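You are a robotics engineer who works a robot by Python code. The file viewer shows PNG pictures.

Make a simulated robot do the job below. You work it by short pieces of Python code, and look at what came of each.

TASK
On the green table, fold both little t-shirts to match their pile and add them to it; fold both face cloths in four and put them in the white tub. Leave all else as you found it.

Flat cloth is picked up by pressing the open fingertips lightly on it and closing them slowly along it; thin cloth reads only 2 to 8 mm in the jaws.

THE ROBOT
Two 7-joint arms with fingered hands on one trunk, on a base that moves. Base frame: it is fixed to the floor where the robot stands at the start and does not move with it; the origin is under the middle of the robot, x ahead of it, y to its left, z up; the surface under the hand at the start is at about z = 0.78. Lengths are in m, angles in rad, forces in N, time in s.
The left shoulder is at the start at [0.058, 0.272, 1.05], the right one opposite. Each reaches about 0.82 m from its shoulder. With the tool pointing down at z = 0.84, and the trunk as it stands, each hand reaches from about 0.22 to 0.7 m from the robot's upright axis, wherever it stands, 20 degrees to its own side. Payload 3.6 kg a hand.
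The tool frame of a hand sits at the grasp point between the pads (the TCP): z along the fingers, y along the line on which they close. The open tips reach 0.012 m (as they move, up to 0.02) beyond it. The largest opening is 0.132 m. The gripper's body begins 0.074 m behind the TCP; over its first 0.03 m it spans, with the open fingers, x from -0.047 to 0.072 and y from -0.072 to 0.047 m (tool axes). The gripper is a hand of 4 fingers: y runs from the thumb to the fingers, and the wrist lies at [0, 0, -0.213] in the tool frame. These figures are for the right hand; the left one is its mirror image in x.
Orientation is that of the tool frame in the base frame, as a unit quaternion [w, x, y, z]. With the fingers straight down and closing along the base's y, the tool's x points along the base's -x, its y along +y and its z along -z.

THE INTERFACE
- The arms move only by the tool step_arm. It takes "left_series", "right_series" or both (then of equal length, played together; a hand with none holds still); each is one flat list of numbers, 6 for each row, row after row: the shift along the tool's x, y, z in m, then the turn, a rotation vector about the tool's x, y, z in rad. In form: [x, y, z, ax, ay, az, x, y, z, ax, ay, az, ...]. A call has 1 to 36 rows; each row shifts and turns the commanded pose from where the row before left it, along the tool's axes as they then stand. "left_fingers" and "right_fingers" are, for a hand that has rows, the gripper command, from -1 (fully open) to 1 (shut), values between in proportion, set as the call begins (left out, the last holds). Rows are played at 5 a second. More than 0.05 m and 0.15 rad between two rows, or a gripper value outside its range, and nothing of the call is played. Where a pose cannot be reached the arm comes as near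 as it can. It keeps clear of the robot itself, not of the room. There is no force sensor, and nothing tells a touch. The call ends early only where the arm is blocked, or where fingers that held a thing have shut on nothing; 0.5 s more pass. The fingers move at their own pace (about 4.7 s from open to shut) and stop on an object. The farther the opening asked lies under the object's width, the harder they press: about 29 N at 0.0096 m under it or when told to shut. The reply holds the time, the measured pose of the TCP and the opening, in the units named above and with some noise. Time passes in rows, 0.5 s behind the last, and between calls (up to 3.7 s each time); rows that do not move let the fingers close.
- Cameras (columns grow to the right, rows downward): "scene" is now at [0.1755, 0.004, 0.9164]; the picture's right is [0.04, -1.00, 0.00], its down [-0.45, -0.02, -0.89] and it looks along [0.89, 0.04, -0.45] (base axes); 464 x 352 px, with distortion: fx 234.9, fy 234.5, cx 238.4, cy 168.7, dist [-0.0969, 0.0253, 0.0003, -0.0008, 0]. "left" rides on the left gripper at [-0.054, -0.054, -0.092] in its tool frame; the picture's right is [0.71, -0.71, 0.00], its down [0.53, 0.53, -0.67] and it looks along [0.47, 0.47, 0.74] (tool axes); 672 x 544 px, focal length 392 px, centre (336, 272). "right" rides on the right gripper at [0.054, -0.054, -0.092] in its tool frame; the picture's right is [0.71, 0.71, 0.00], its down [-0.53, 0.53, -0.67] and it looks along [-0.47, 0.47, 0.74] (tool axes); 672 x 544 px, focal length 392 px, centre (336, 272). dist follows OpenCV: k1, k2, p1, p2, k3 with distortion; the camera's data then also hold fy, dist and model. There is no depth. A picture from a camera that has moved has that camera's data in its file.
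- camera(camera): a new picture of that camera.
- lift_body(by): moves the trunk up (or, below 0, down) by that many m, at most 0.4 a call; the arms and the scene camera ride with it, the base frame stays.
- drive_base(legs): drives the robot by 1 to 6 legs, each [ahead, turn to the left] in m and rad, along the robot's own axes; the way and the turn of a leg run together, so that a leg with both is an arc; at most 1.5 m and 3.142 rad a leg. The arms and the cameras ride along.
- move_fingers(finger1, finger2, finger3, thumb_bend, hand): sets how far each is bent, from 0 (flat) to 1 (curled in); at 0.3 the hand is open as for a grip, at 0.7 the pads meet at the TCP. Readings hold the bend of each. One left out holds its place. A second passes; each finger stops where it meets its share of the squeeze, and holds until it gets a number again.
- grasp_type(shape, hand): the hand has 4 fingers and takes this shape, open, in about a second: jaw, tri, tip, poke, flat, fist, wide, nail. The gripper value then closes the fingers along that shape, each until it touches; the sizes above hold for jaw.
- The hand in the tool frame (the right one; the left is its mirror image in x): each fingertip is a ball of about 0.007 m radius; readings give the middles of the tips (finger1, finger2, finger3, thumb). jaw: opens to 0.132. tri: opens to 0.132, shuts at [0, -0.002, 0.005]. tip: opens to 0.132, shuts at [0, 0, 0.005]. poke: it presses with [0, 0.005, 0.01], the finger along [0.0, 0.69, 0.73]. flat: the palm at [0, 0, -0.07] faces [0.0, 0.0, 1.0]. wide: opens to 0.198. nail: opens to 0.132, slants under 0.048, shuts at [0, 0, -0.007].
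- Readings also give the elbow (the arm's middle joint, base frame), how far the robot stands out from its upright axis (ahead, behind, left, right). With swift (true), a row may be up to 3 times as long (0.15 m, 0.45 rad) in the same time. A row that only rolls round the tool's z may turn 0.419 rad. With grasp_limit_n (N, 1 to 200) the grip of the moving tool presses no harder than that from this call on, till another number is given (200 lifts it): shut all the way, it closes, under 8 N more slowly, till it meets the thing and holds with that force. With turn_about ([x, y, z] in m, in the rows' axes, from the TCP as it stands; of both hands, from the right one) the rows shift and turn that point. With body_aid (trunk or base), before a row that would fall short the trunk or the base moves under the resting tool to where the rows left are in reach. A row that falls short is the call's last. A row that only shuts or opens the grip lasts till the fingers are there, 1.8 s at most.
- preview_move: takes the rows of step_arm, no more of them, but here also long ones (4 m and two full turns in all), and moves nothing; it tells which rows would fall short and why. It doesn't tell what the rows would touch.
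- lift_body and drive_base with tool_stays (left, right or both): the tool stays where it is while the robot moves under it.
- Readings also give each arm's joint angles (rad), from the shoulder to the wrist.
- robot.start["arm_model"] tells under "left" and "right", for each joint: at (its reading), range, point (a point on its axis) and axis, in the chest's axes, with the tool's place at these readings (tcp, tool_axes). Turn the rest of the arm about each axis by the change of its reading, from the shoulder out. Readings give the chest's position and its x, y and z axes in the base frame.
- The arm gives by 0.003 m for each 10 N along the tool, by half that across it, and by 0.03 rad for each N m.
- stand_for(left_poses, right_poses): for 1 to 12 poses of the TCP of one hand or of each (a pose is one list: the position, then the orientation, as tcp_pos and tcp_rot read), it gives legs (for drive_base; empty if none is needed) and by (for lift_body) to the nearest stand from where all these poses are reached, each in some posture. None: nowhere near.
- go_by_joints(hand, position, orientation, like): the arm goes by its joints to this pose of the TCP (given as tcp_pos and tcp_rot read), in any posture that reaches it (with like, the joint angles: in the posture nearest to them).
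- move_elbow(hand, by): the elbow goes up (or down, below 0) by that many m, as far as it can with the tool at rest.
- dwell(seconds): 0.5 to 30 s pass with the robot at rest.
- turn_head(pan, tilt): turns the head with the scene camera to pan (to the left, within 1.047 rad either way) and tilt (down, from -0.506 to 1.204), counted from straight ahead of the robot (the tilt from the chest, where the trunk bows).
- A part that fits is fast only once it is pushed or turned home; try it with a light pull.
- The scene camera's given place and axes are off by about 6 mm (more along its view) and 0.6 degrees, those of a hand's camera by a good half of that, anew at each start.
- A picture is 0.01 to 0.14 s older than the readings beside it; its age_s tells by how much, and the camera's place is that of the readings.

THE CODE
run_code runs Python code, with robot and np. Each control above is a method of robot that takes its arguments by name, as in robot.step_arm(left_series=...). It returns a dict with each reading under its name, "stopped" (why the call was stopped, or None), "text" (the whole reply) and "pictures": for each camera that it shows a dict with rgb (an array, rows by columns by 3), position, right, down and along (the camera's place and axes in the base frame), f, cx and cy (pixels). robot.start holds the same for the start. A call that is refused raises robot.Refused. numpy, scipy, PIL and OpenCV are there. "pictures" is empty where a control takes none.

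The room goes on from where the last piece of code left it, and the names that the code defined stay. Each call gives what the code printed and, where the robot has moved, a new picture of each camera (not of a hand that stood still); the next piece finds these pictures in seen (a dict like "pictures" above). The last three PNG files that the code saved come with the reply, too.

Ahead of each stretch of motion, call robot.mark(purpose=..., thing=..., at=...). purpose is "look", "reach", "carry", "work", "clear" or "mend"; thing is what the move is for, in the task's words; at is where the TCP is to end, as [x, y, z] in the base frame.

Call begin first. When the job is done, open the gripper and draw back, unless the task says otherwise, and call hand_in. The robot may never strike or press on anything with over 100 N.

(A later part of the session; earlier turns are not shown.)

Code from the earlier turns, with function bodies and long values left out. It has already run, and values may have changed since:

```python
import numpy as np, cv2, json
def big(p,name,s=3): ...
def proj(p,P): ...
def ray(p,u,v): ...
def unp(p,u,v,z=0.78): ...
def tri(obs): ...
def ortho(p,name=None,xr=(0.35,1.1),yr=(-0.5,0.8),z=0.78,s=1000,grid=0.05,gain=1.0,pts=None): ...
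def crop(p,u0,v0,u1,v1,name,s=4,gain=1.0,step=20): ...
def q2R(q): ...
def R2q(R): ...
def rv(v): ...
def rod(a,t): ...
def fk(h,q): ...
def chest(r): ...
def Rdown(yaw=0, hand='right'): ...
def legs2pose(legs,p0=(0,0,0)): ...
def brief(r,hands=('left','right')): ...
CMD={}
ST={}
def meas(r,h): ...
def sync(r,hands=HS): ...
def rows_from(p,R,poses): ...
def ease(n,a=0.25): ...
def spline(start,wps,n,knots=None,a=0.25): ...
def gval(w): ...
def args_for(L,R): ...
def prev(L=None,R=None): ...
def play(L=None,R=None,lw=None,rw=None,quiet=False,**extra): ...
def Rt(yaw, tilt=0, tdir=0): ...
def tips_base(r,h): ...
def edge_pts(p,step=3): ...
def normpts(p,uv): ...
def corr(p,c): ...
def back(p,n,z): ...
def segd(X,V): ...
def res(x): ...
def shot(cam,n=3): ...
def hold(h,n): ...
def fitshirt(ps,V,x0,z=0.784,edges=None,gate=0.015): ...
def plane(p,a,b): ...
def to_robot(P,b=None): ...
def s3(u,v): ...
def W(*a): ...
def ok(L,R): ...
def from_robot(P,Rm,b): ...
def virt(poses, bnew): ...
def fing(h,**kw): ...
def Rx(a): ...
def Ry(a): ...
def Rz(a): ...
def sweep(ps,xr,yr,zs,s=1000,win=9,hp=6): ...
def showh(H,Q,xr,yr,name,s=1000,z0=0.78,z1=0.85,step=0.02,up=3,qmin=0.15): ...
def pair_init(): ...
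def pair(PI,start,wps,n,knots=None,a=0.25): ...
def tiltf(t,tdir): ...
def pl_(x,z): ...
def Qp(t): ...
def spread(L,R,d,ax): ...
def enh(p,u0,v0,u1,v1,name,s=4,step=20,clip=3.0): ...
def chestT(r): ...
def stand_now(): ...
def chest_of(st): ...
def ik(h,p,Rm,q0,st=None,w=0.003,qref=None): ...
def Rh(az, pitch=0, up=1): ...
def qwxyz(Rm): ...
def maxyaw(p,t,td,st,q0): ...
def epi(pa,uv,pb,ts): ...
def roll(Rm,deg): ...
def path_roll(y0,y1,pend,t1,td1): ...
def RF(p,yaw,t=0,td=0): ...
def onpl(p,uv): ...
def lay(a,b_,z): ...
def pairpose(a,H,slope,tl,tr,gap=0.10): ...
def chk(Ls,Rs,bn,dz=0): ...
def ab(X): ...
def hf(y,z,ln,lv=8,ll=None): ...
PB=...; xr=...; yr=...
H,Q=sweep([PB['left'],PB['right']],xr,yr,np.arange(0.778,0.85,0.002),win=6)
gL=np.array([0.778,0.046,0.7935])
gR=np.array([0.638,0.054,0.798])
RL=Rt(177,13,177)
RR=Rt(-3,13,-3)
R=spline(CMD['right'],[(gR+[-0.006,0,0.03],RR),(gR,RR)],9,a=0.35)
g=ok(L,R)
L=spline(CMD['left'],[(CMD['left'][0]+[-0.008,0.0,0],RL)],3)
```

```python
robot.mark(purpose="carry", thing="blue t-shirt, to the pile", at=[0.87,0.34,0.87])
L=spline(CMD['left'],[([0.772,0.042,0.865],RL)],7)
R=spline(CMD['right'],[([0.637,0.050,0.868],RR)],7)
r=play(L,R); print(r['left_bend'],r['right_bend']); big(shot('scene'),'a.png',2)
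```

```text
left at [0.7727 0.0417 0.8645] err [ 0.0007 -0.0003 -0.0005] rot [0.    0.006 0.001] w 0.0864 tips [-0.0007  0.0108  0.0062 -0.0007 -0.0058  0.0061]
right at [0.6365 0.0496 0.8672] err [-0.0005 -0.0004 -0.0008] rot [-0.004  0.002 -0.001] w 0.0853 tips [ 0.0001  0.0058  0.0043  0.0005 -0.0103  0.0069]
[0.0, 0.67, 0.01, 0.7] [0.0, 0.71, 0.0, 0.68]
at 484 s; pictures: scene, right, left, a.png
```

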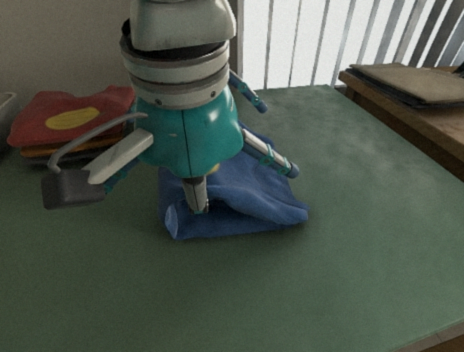

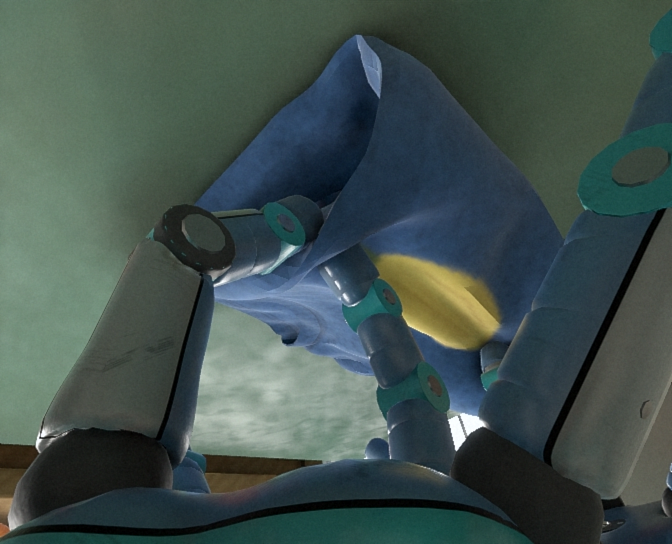

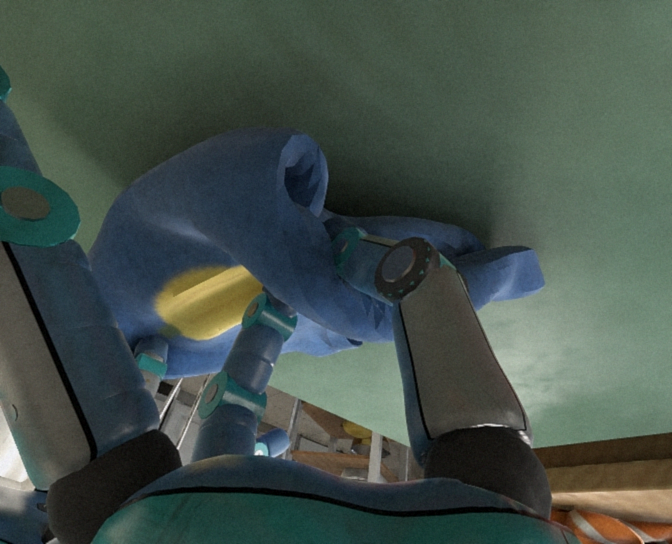

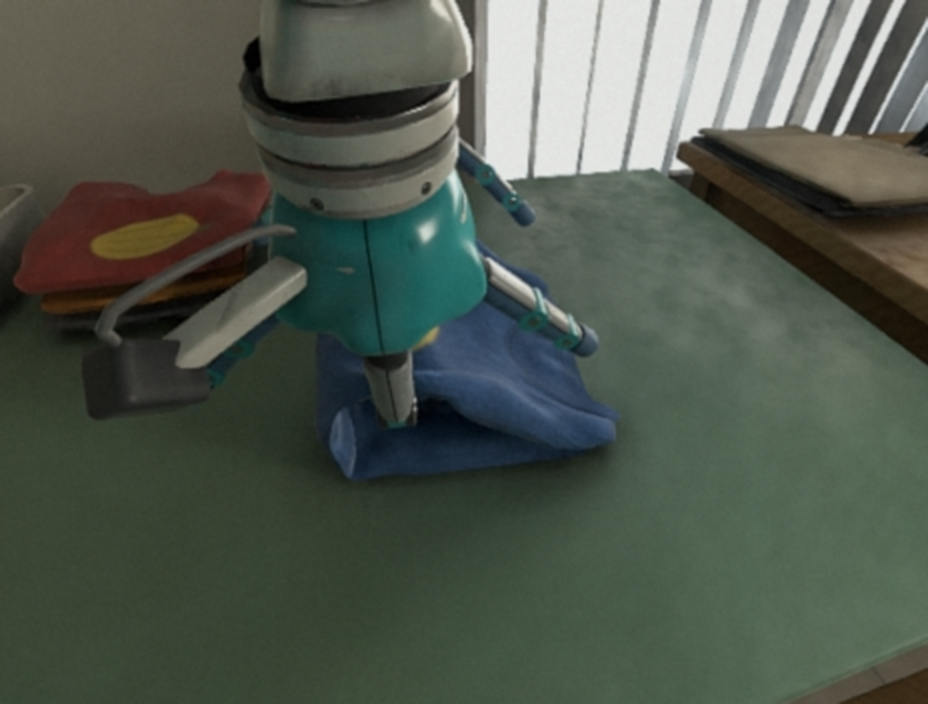

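```python
pr=shot('right',4); pl=shot('left',4); ps=shot('scene',4)
for uv in [(360,36),(310,90),(260,145),(200,205)]: print(unp(pr,*uv,0.785))
for uv in [(177,239),(220,236),(260,231),(290,226)]: print(unp(ps,*uv,0.785))
enh(pr,160,20,480,380,'a.png',s=3); enh(pl,200,100,560,380,'b.png',s=3)
print(tips_base(ST['r'],'right'))
```

```text
[0.6354 0.0897 0.785 ]
[0.6337 0.0623 0.785 ]
[0.632  0.0294 0.785 ]
[ 0.6276 -0.0161  0.785 ]
[0.6282 0.0875 0.785 ]
[0.6225 0.034  0.785 ]
[ 0.6198 -0.0176  0.785 ]
[ 0.6193 -0.0586  0.785 ]
[[ 0.6396  0.1467  0.877 ]
 [ 0.6431  0.0493  0.8643]
 [ 0.6285 -0.0488  0.8795]
 [ 0.628   0.0505  0.8582]]
at 484 s; pictures: a.png, b.png
```

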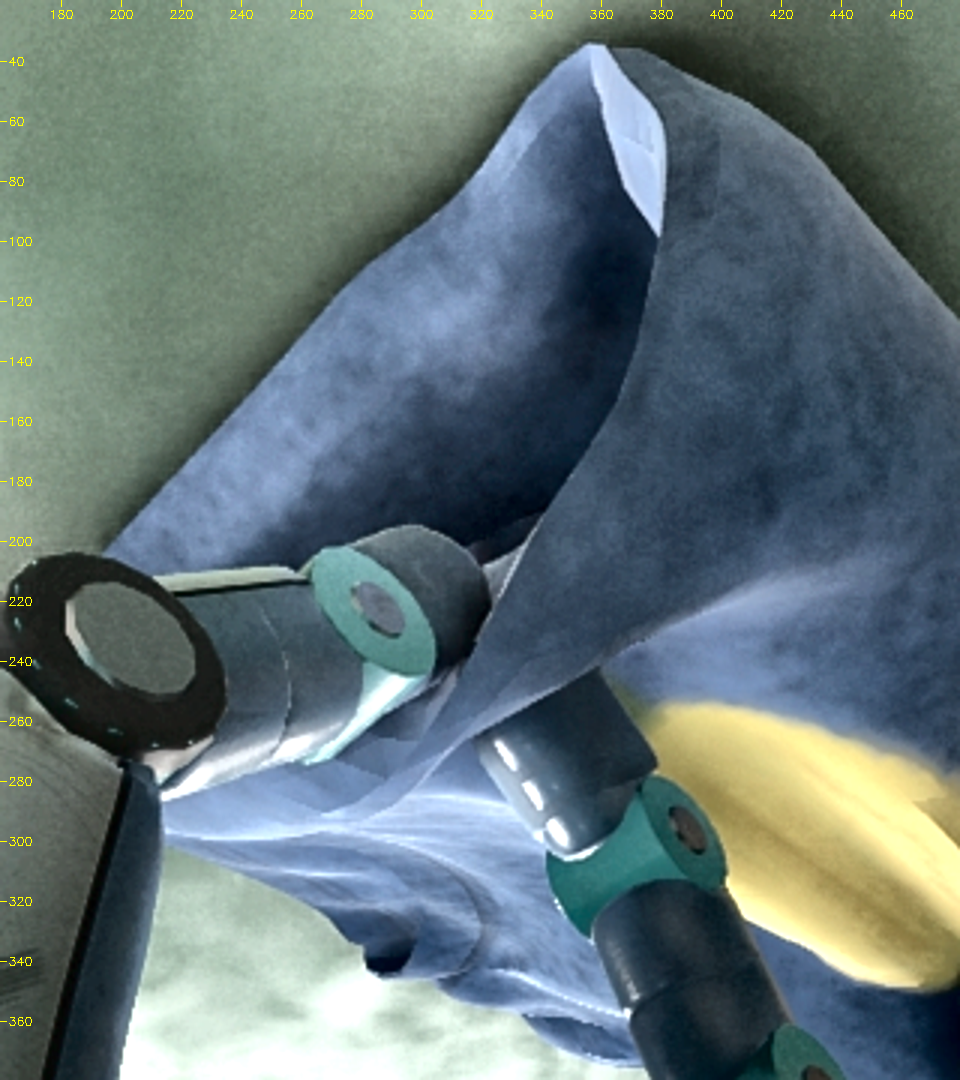

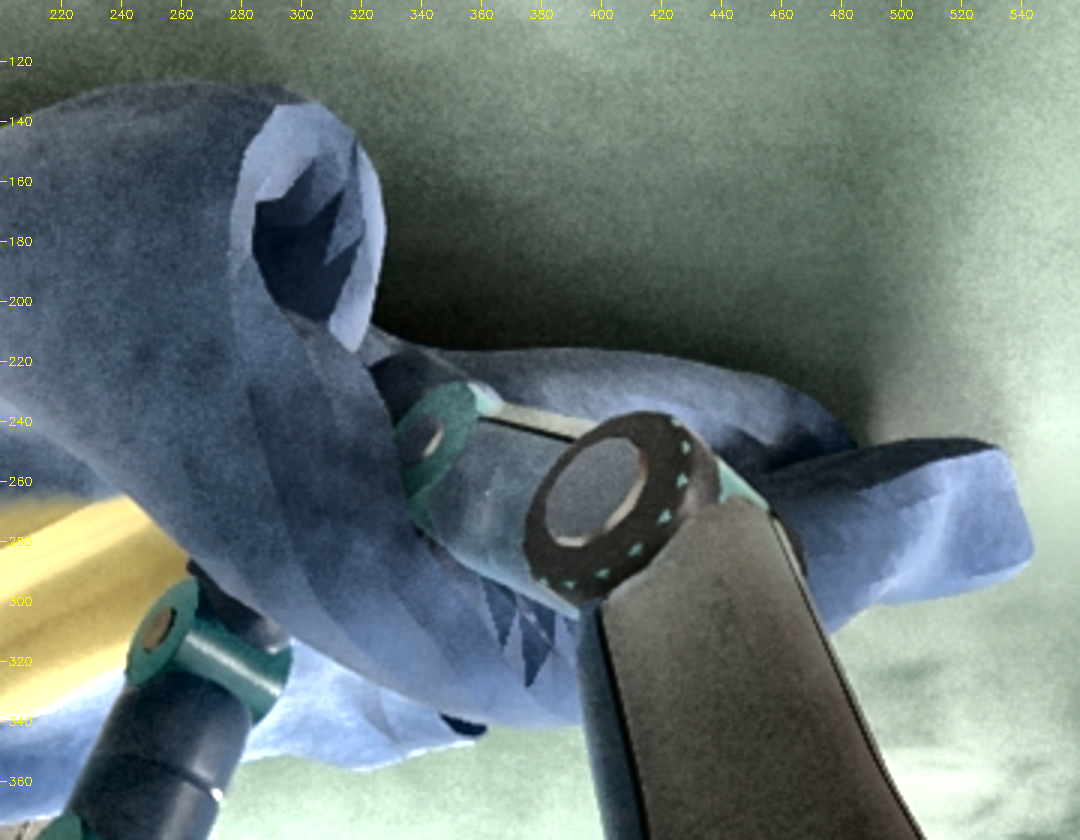

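```python
robot.mark(purpose="mend", thing="blue t-shirt, grip the near side anew", at=[0.645,0.053,0.795])
L=spline(CMD['left'],[([0.773,0.046,0.801],RL)],8)
R=spline(CMD['right'],[([0.640,0.055,0.809],RR)],8)
r=play(L,R)
r=fing('right',finger1=0.0,finger2=0.55,finger3=0.0,thumb_bend=0.54)
pr=shot('right',4); ps=shot('scene',4); enh(pr,160,20,560,380,'a.png',s=3); enh(ps,130,170,340,270,'b.png',s=5)
print(tips_base(ST['r'],'right'))
```

```text
left at [0.7734 0.0455 0.801 ] err [ 0.0004 -0.0005  0.    ] rot [0.    0.006 0.001] w 0.0864 tips [-0.0007  0.0108  0.0062 -0.0007 -0.0058  0.0061]
right at [0.6395 0.054  0.8077] err [-0.0005 -0.001  -0.0013] rot [-0.003  0.     0.001] w 0.0853 tips [ 0.0001  0.0058  0.0043  0.0005 -0.0103  0.0069]
right w 0.0901 bend [0.0, 0.56, 0.0, 0.53] tips [[0.0971, 0.0003, -0.0104], [-0.0004, 0.0303, 0.0049], [-0.0987, 0.0, -0.0122], [0.0001, -0.0323, 0.0053]] at [0.6393, 0.0541, 0.8084] None
[[ 0.6423  0.1512  0.8181]
 [ 0.6699  0.0521  0.8104]
 [ 0.6315 -0.0443  0.8208]
 [ 0.609   0.0557  0.796 ]]
at 487 s; pictures: scene, right, left, a.png, b.png
```

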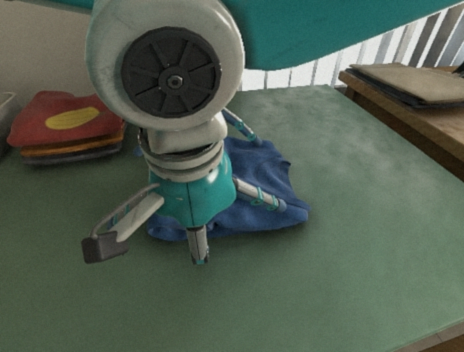

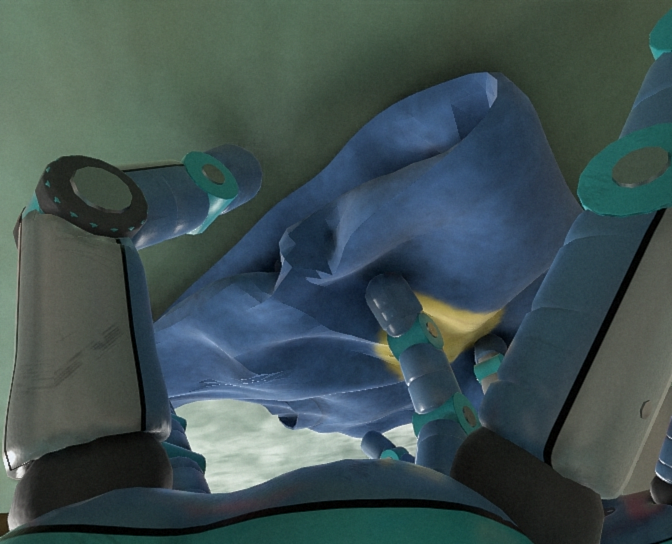

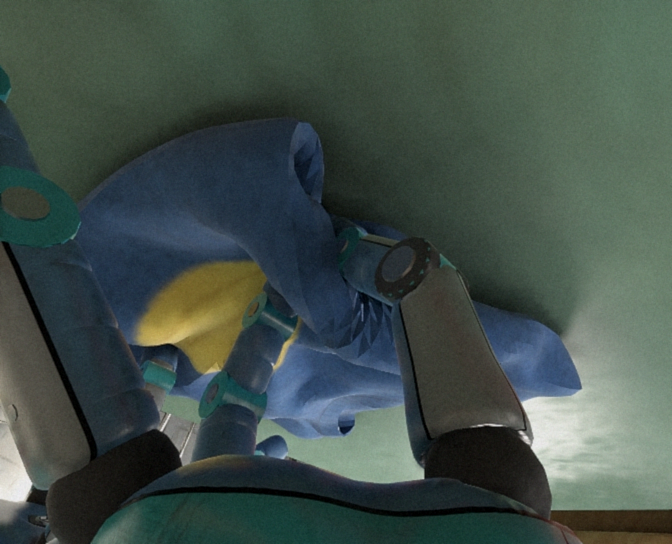

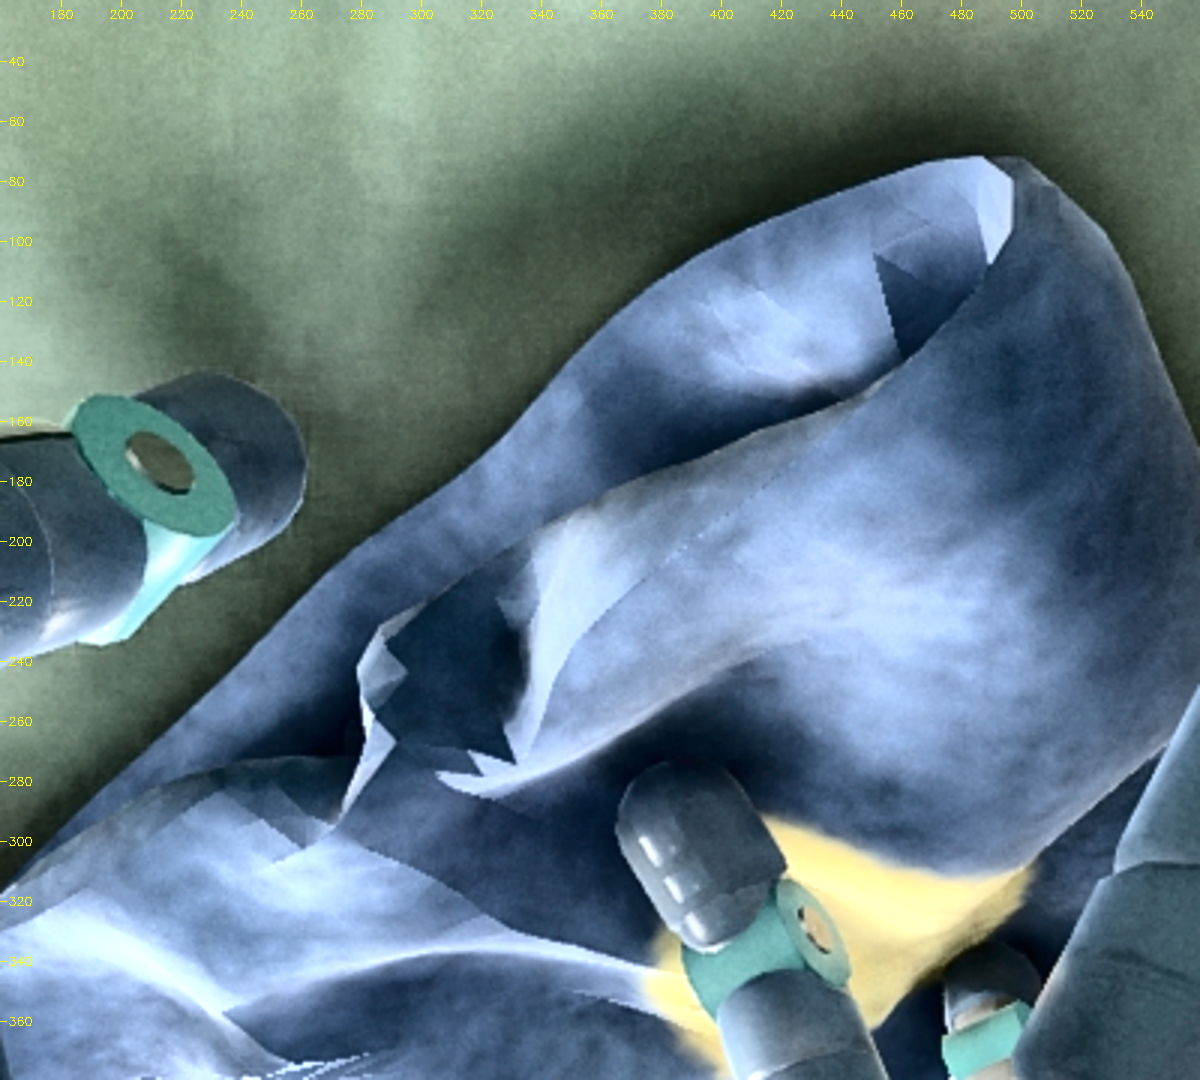

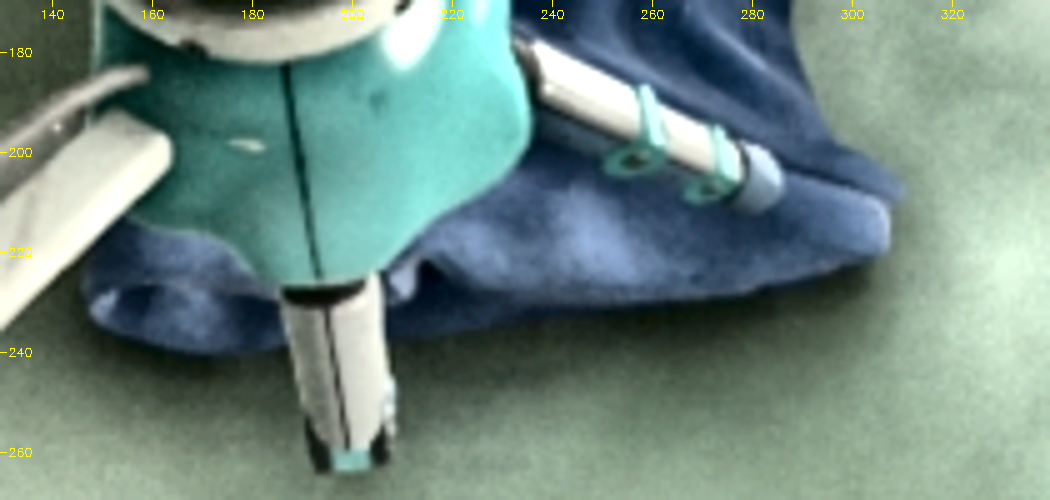

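```python
RR9=Rt(-3,9,-3)
R=spline(CMD['right'],[([0.645,0.055,0.7945],RR9)],5)
g=ok(None,R); print(g)
if g[0]:
    r=play(None,R); print(tips_base(r,'right'))
    pr=shot('right',3); enh(pr,160,60,520,380,'a.png',s=2)
    r=fing('right',finger1=0.0,finger2=0.74,finger3=0.0,thumb_bend=0.78)
    pr=shot('right',3); enh(pr,160,60,520,380,'b.png',s=3)
```

```text
(True, 'every row is in reach')
right at [0.6417 0.0545 0.8005] err [-0.0033 -0.0005  0.006 ] rot [-0.002  0.013  0.005] w 0.0898 tips [-0.0004  0.0303  0.0049 -0.0007 -0.0316  0.0062]
[[ 0.6451  0.1516  0.8106]
 [ 0.6723  0.0527  0.8   ]
 [ 0.6353 -0.044   0.8128]
 [ 0.6113  0.0552  0.7898]]
right w 0.0853 bend [0.0, 0.66, 0.0, 0.7] tips [[0.0971, 0.0003, -0.0104], [0.0007, 0.0134, 0.0056], [-0.0987, 0.0, -0.0122], [-0.0004, -0.009, 0.0072]] at [0.6466, 0.0545, 0.7992] None
at 491 s; pictures: scene, right, a.png, b.png
```

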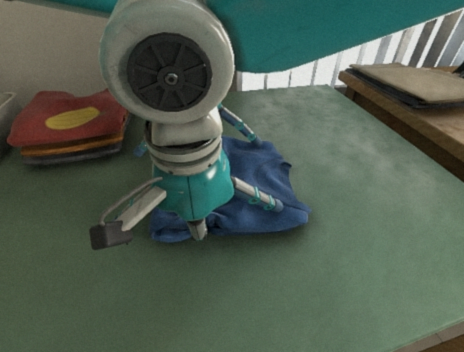

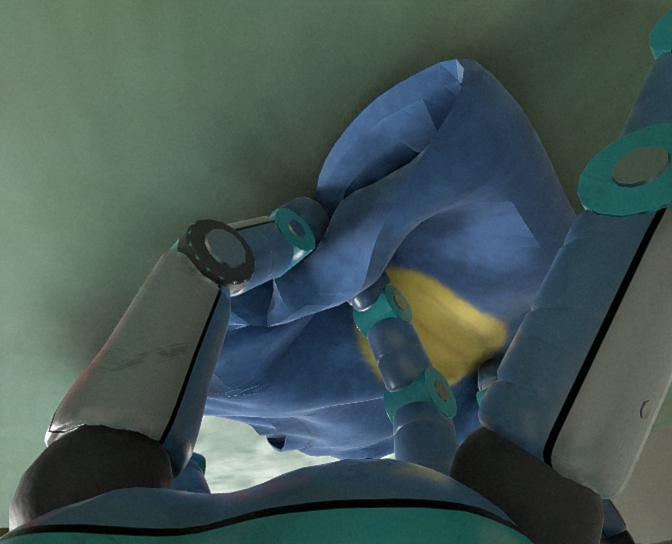

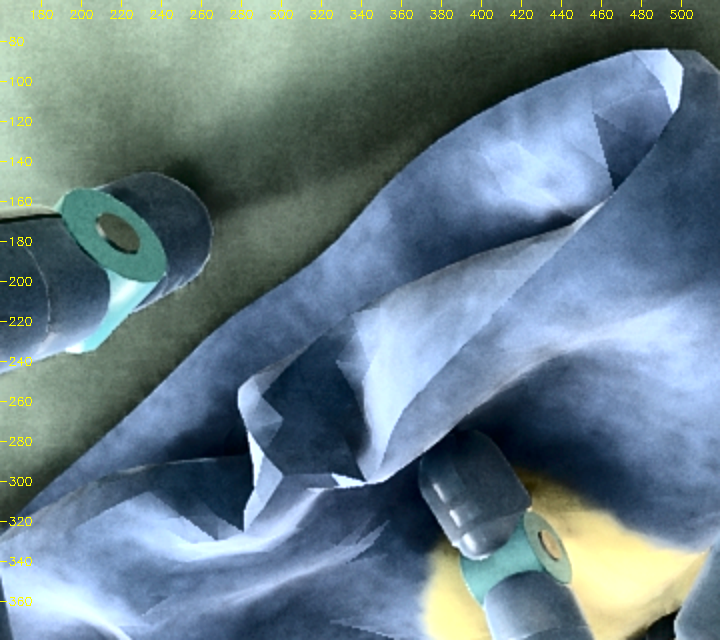

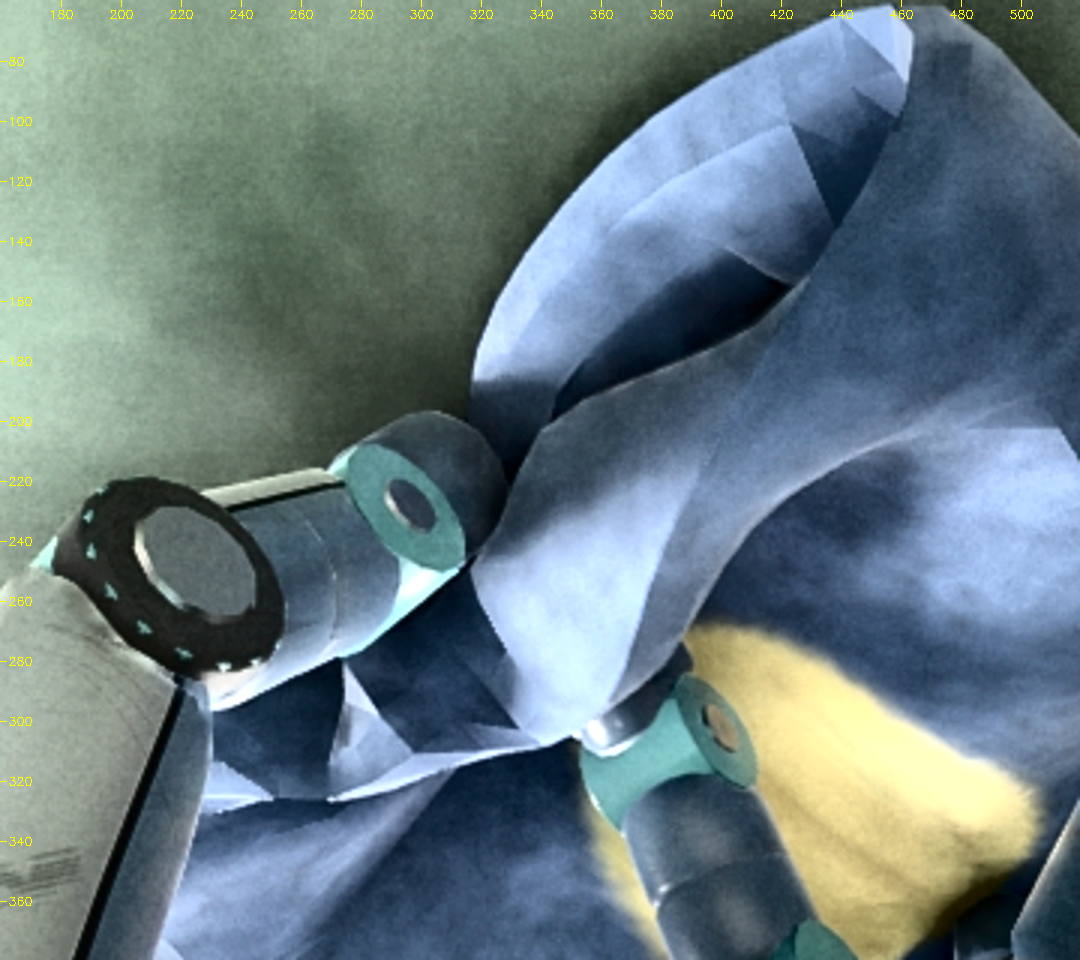

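```python
robot.mark(purpose="carry", thing="blue t-shirt, to the pile", at=[0.87,0.34,0.87])
L=spline(CMD['left'],[([0.775,0.044,0.845],RL)],6)
R=spline(CMD['right'],[([0.643,0.052,0.848],RR)],6)
r=play(L,R); print(r['left_bend'],r['right_bend']); big(shot('scene'),'a.png',2)
pr=shot('right',3); enh(pr,160,20,520,380,'b.png',s=3)
```

```text
left at [0.7757 0.0443 0.8447] err [ 0.0007  0.0003 -0.0003] rot [-0.     0.003  0.001] w 0.0864 tips [ 0.0006  0.0109  0.0061 -0.0007 -0.0058  0.0061]
right at [0.6427 0.0512 0.8476] err [-0.0003 -0.0008 -0.0004] rot [-0.003  0.    -0.001] w 0.0853 tips [ 0.0002  0.0083  0.0043  0.0005 -0.0076  0.0085]
[0.0, 0.67, 0.01, 0.7] [0.0, 0.7, 0.0, 0.7]
at 493 s; pictures: scene, right, left, a.png, b.png
```

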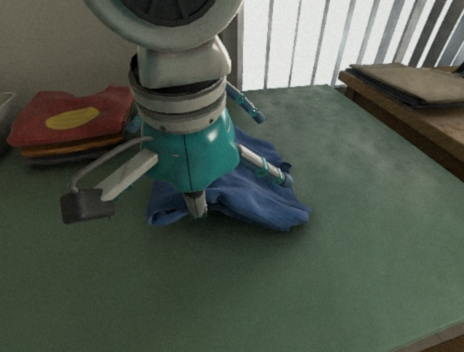

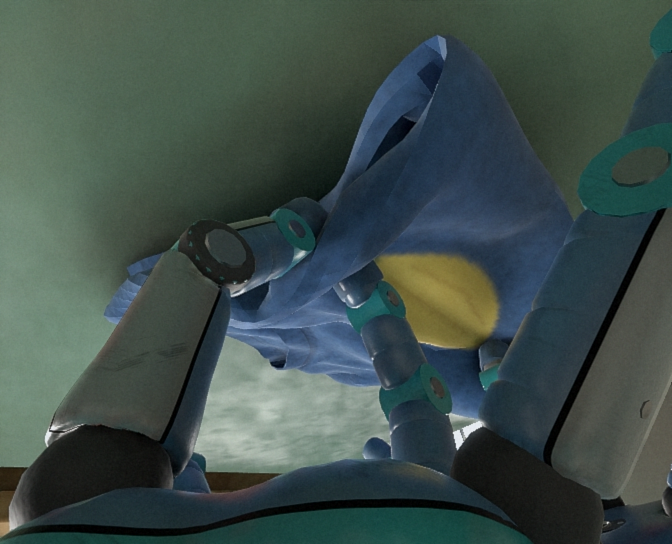

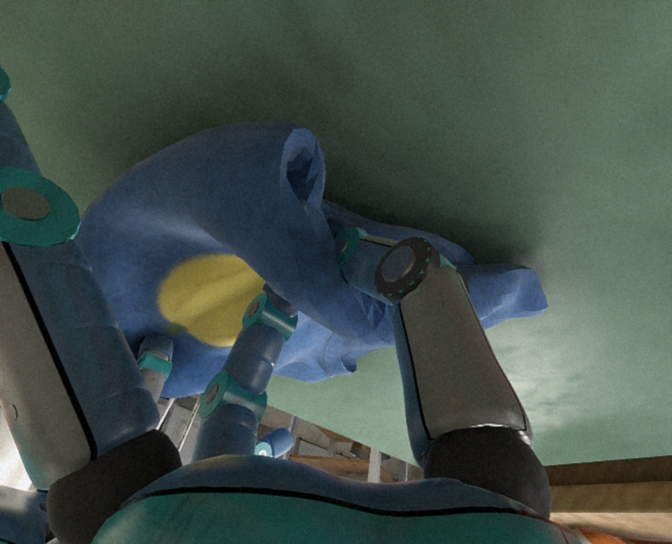

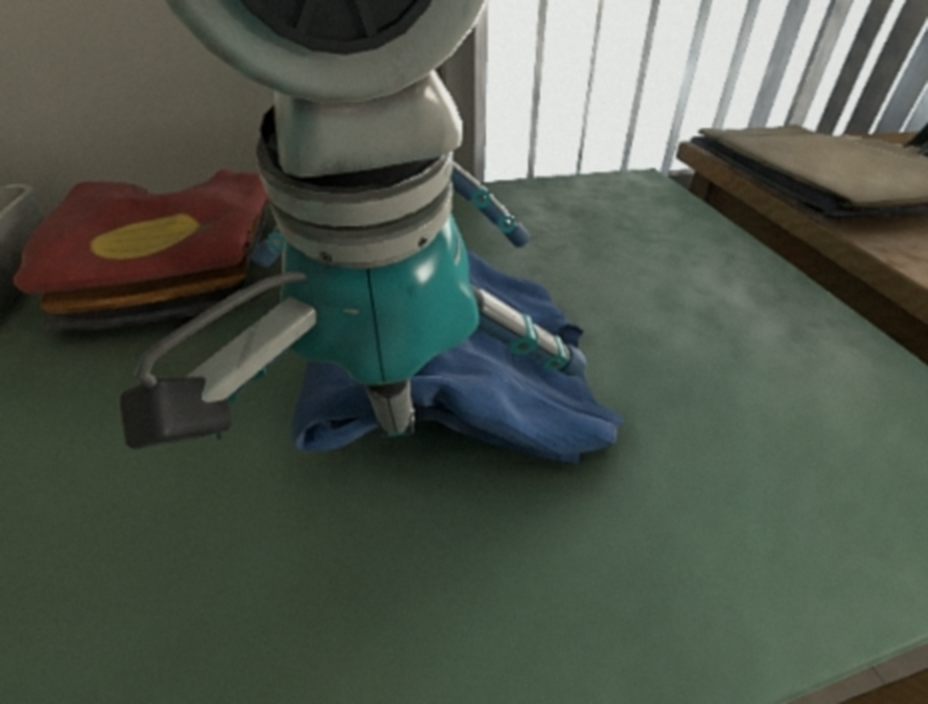

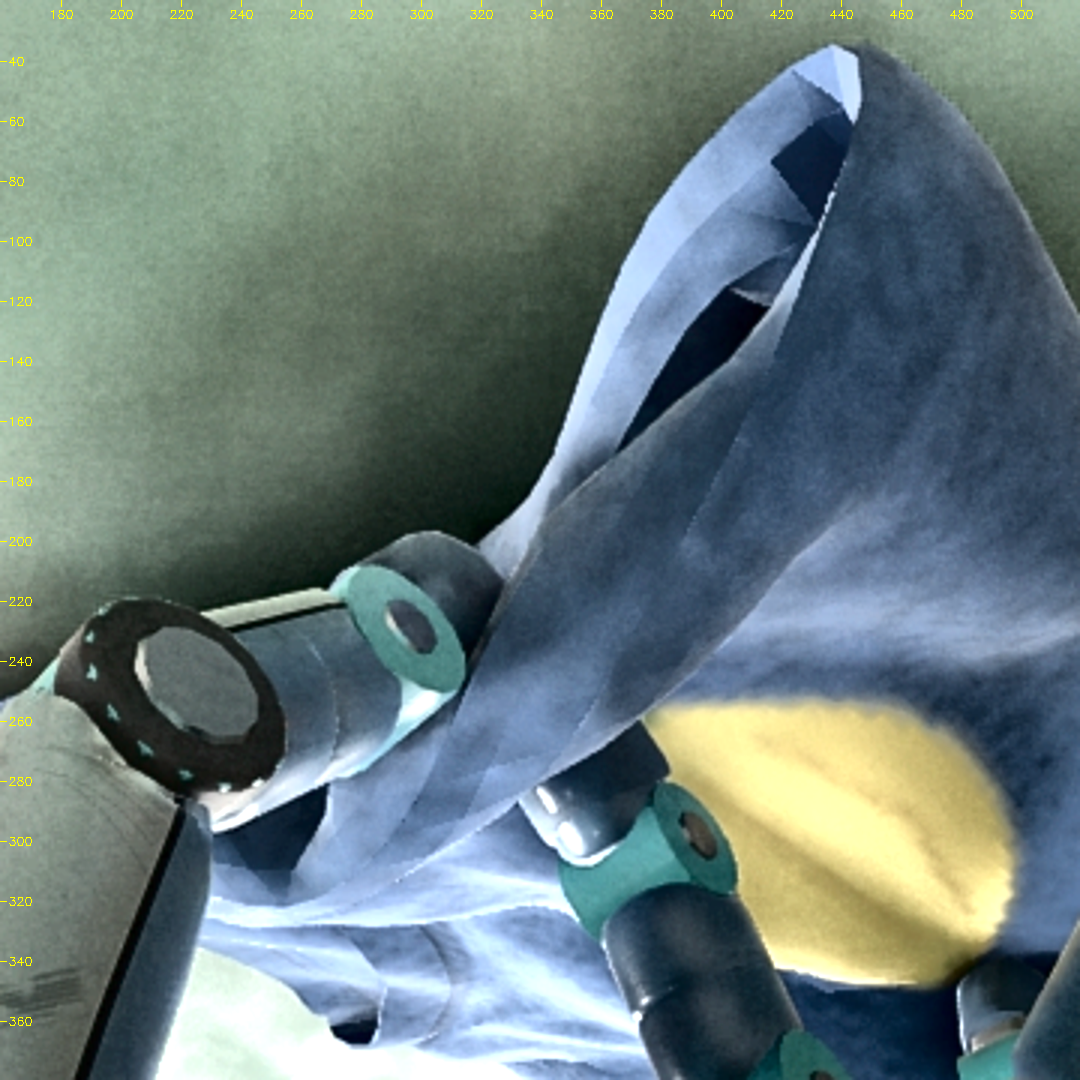

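```python
PI=pair_init(); b=ST['r']['robot x, y, heading']
d=PI['d']['left']; a0=np.degrees(np.arctan2(d[1],d[0])); print('pair dir',a0,np.linalg.norm(d)*2)
for bn in [(0.31,0.088,0.17),(0.31,0.088,0.25)]:
  for dz in (0,0.04):
    res=[]
    for (x,z,t) in [(0.99,1.01,36),(0.99,1.01,42),(0.972,0.963,33),(0.925,0.93,25),(0.87,0.868,13)]:
        Q=tiltf(t,3.9)@Rz(93.9-a0); c=pl_(x,z)
        # go via the present pose so that the posture is continuous
        cv,Qv=virt([(c,Q)],bn)[0]; cv=cv+[0,0,dz]
        cend,_=from_robot([0.535,0.05,1.03],np.eye(3),b)
        L,R=pair(PI,(PI['c'],np.eye(3)),[(PI['c']+[0.06,-0.01,0.145],tiltf(7,-54)@Rz(40)),(cend,tiltf(18,-20)@Rz(73)),(cv,Qv)],12)
        res.append(ok(L,R)[0])
    print(bn,dz,res)
```

```text
pair dir -3.4682292589171535 0.13227622613304318
(0.31, 0.088, 0.17) 0 [True, True, True, True, True]
(0.31, 0.088, 0.17) 0.04 [True, True, True, True, True]
(0.31, 0.088, 0.25) 0 [True, True, True, True, True]
(0.31, 0.088, 0.25) 0.04 [True, True, True, True, True]
at 493 s; pictures: scene
```

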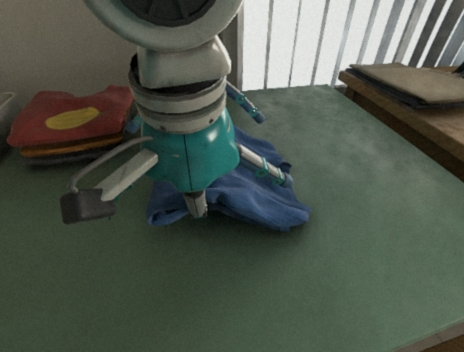

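```python
robot.mark(purpose="carry", thing="blue t-shirt, to the pile", at=[0.80,0.30,1.04])
cend,_=from_robot([0.52,0.07,1.04],np.eye(3),b)
Qend=tiltf(18,-22)@Rz(71.4)
L,R=pair(PI,(PI['c'],np.eye(3)),[(PI['c']+[0.005,0.0,0.095],Rz(3)),(PI['c']+[0.05,-0.005,0.16],tiltf(7,-54)@Rz(36)),(cend,Qend)],24,knots=[0,0.27,0.62,1],a=0.2)
g=ok(L,R); print(g)
if g[0]:
    r=play(L,R); print(r['left_bend'],r['right_bend']); ps=shot('scene'); big(ps,'a.png',2)
```

```text
(True, 'every row is in reach')
left at [0.8404 0.0849 1.0378] err [ 0.001   0.0001 -0.0008] rot [-0.002 -0.001 -0.004] w 0.0864 tips [ 0.0002  0.0093  0.0051 -0.0007 -0.0058  0.0061]
right at [ 0.789  -0.0374  1.0402] err [ 0.0001  0.     -0.0012] rot [-0.001 -0.001 -0.001] w 0.0853 tips [ 0.      0.0072  0.004   0.0005 -0.0076  0.0085]
[0.0, 0.68, 0.01, 0.7] [0.0, 0.7, 0.0, 0.7]
at 499 s; pictures: scene, right, left, a.png
```

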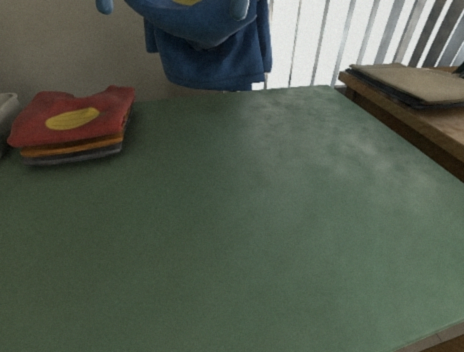

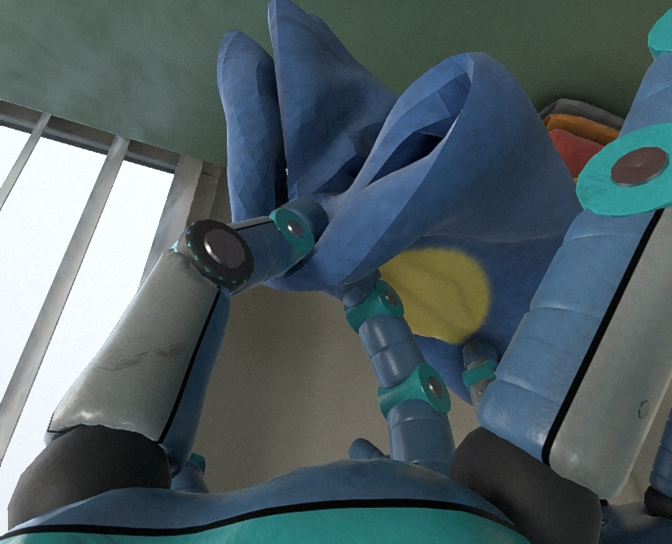

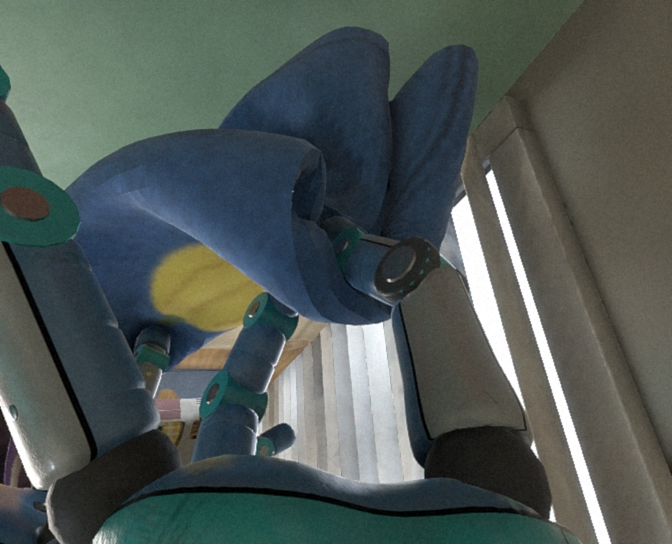

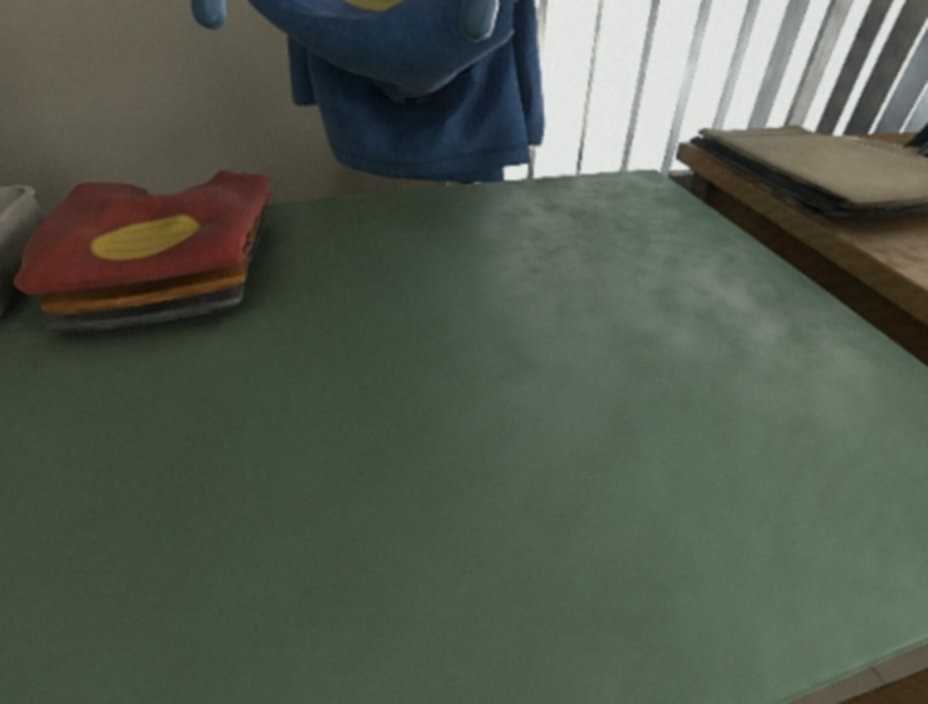

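```python
pr=shot('right'); pl=shot('left')
print('hem R',tri([(ps,264,82),(pr,274,0)]),'shoulder R',tri([(ps,269,72),(pr,231,31)]),'hem L',tri([(ps,170,82),(pl,352,28)]),'sh L',tri([(ps,149,52),(pl,464,46)]))
legs=[[0,0.27],[0.016,0.185]]
print(legs2pose(legs,ST['r']['robot x, y, heading']))
r=robot.drive_base(legs=legs); ST['r']=r; brief(r); sync(r)
PB={c:shot(c,4) for c in('scene','right','left')}
big(PB['scene'],'a.png',2)
ortho(PB['scene'],'b.png',xr=(0.76,1.1),yr=(0.1,0.46),z=0.845,s=2500,gain=1.7,grid=0.02)
```

```text
hem R (array([ 0.8024, -0.0668,  0.9091]), [array([0.2, 0. ]), array([0.5, 0.7])]) shoulder R (array([ 0.8194, -0.0804,  0.9184]), [array([0.7, 0.2]), array([1.9, 2.2])]) hem L (array([0.8654, 0.0817, 0.8955]), [array([-0.5,  0.4]), array([-0.1,  2.7])]) sh L (array([0.9009, 0.1123, 0.9375]), [array([-1. ,  0.8]), array([-1.1,  5.7])])
[0.3092 0.0888 0.2   ]
t 501.6 stopped None base [0.3125, 0.0666, 0.2] chest [0.317, 0.0675, 1.1592] out [0.63, 0.26, 0.5, 0.37]
  left [0.8024, 0.3042, 1.0381] [0.106, 0.981, 0.022, 0.16] w 0.0864 bend [0.0, 0.68, 0.01, 0.7] q [1.56, 0.949, -1.267, 1.717, -1.545, 1.225, 2.531] elb [0.531, 0.553, 1.227]
  right [0.8097, 0.1717, 1.0409] [0.151, -0.059, 0.98, 0.117] w 0.0853 bend [0.0, 0.7, 0.0, 0.7] q [1.721, 0.562, -1.328, 1.576, 1.468, -1.297, -0.086] elb [0.717, -0.169, 1.2411]
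at 504 s; pictures: scene, right, left, a.png, b.png
```

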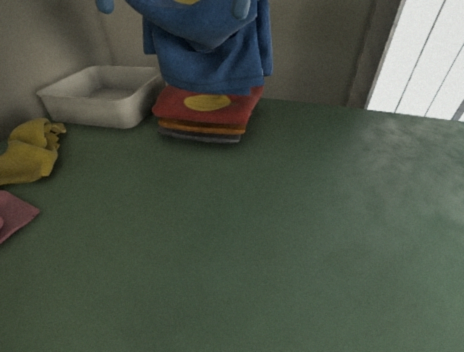

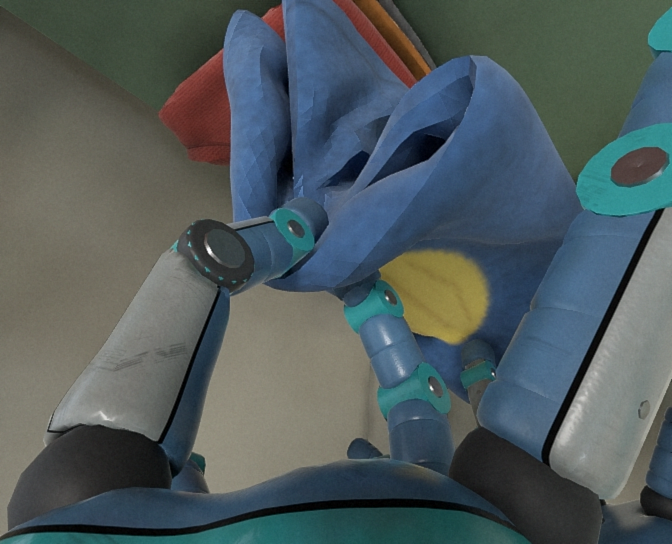

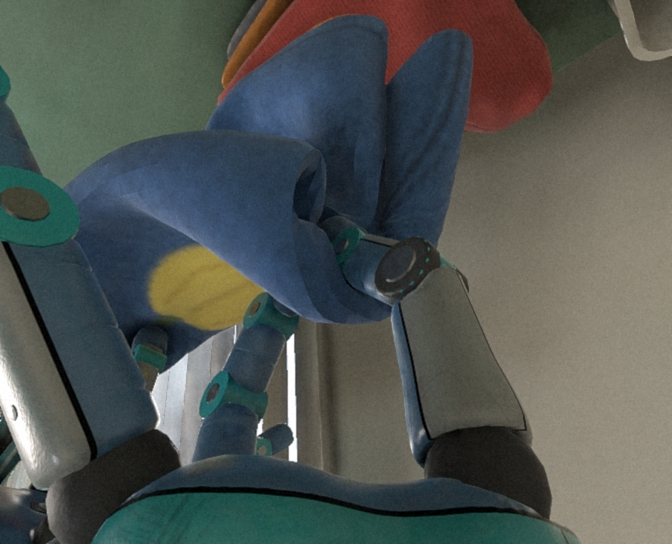

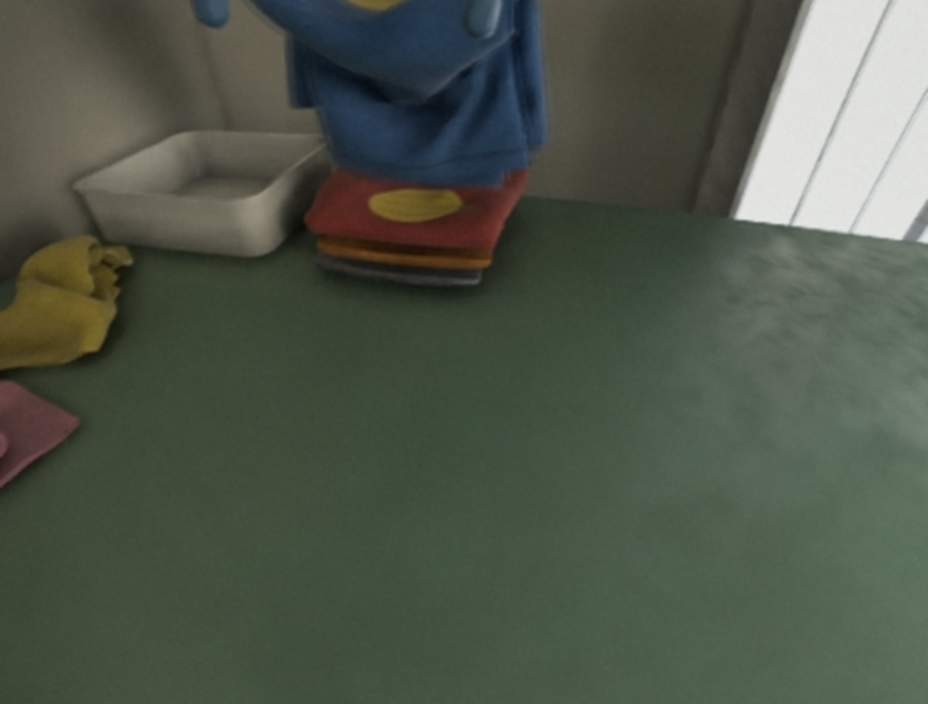

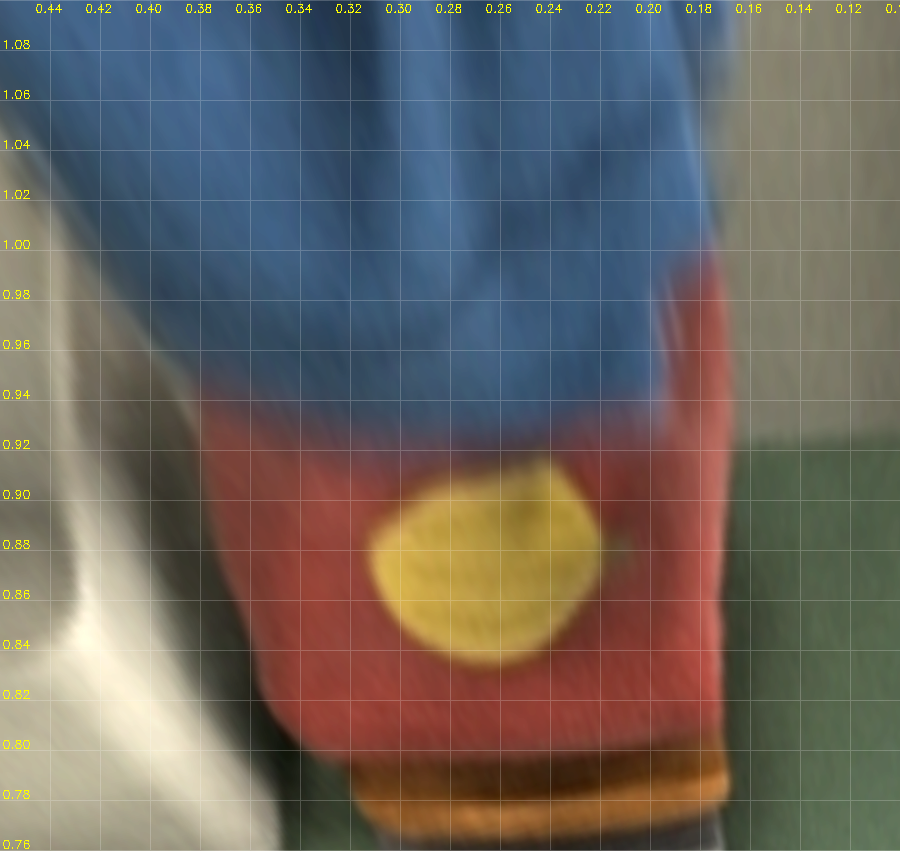

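```python
robot.mark(purpose="carry", thing="blue t-shirt, onto the pile", at=[0.865,0.335,0.87])
PI=pair_init(); d=PI['d']['left']; a0=np.degrees(np.arctan2(d[1],d[0])); print(a0)
zl=CMD['left'][1][:,2]+CMD['right'][1][:,2]; print('lean',np.degrees(np.arctan2(np.hypot(zl[0],zl[1]),-zl[2])),np.degrees(np.arctan2(zl[1],zl[0])))
def Qp(t): return tiltf(t-18,3.9)@Rz(93.9-a0)
for tA in (36,40,44,48):
    L,R=pair(PI,(PI['c'],np.eye(3)),[(pl_(0.93,1.035),Qp(tA-8)),(pl_(0.985,1.015),Qp(tA)),(pl_(0.982,0.985),Qp(tA))],16,knots=[0,0.45,0.8,1])
    good,t=ok(L,R); print(tA,t)
    if good: break
if good:
    r=play(L,R); brief(r); PB={c:shot(c,3) for c in('scene','right','left')}; crop(PB['scene'],100,0,340,160,'a.png',s=5,gain=1.7)
```

```text
93.15348503228205
lean 18.00858505836867 4.383519637023716
36 every row is in reach
left at [0.978  0.3417 0.983 ] err [ 0.0001 -0.0005 -0.0007] rot [ 0.001  0.002 -0.006] w 0.0864 tips [ 0.0002  0.0093  0.0051 -0.0003 -0.0075  0.0062]
right at [0.9865 0.2093 0.9874] err [ 0.0004 -0.0005  0.0011] rot [ 0.003  0.001 -0.002] w 0.0853 tips [ 0.      0.0072  0.004   0.0005 -0.0076  0.0085]
t 508.4 stopped None base [0.3125, 0.0666, 0.2] chest [0.3176, 0.0673, 1.16] out [0.79, 0.26, 0.42, 0.35]
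  left [0.978, 0.3417, 0.983] [0.098, 0.945, 0.007, 0.311] w 0.0864 bend [0.0, 0.68, 0.01, 0.7] q [1.456, 0.632, -1.279, 1.023, -1.719, 0.871, 2.114] elb [0.5821, 0.485, 1.1671]
  right [0.9865, 0.2093, 0.9874] [0.302, -0.08, 0.943, 0.118] w 0.0853 bend [0.0, 0.7, 0.0, 0.7] q [1.635, 0.25, -1.429, 0.808, 1.25, -0.953, -0.51] elb [0.7041, -0.086, 1.1829]
at 509 s; pictures: scene, right, left, a.png
```

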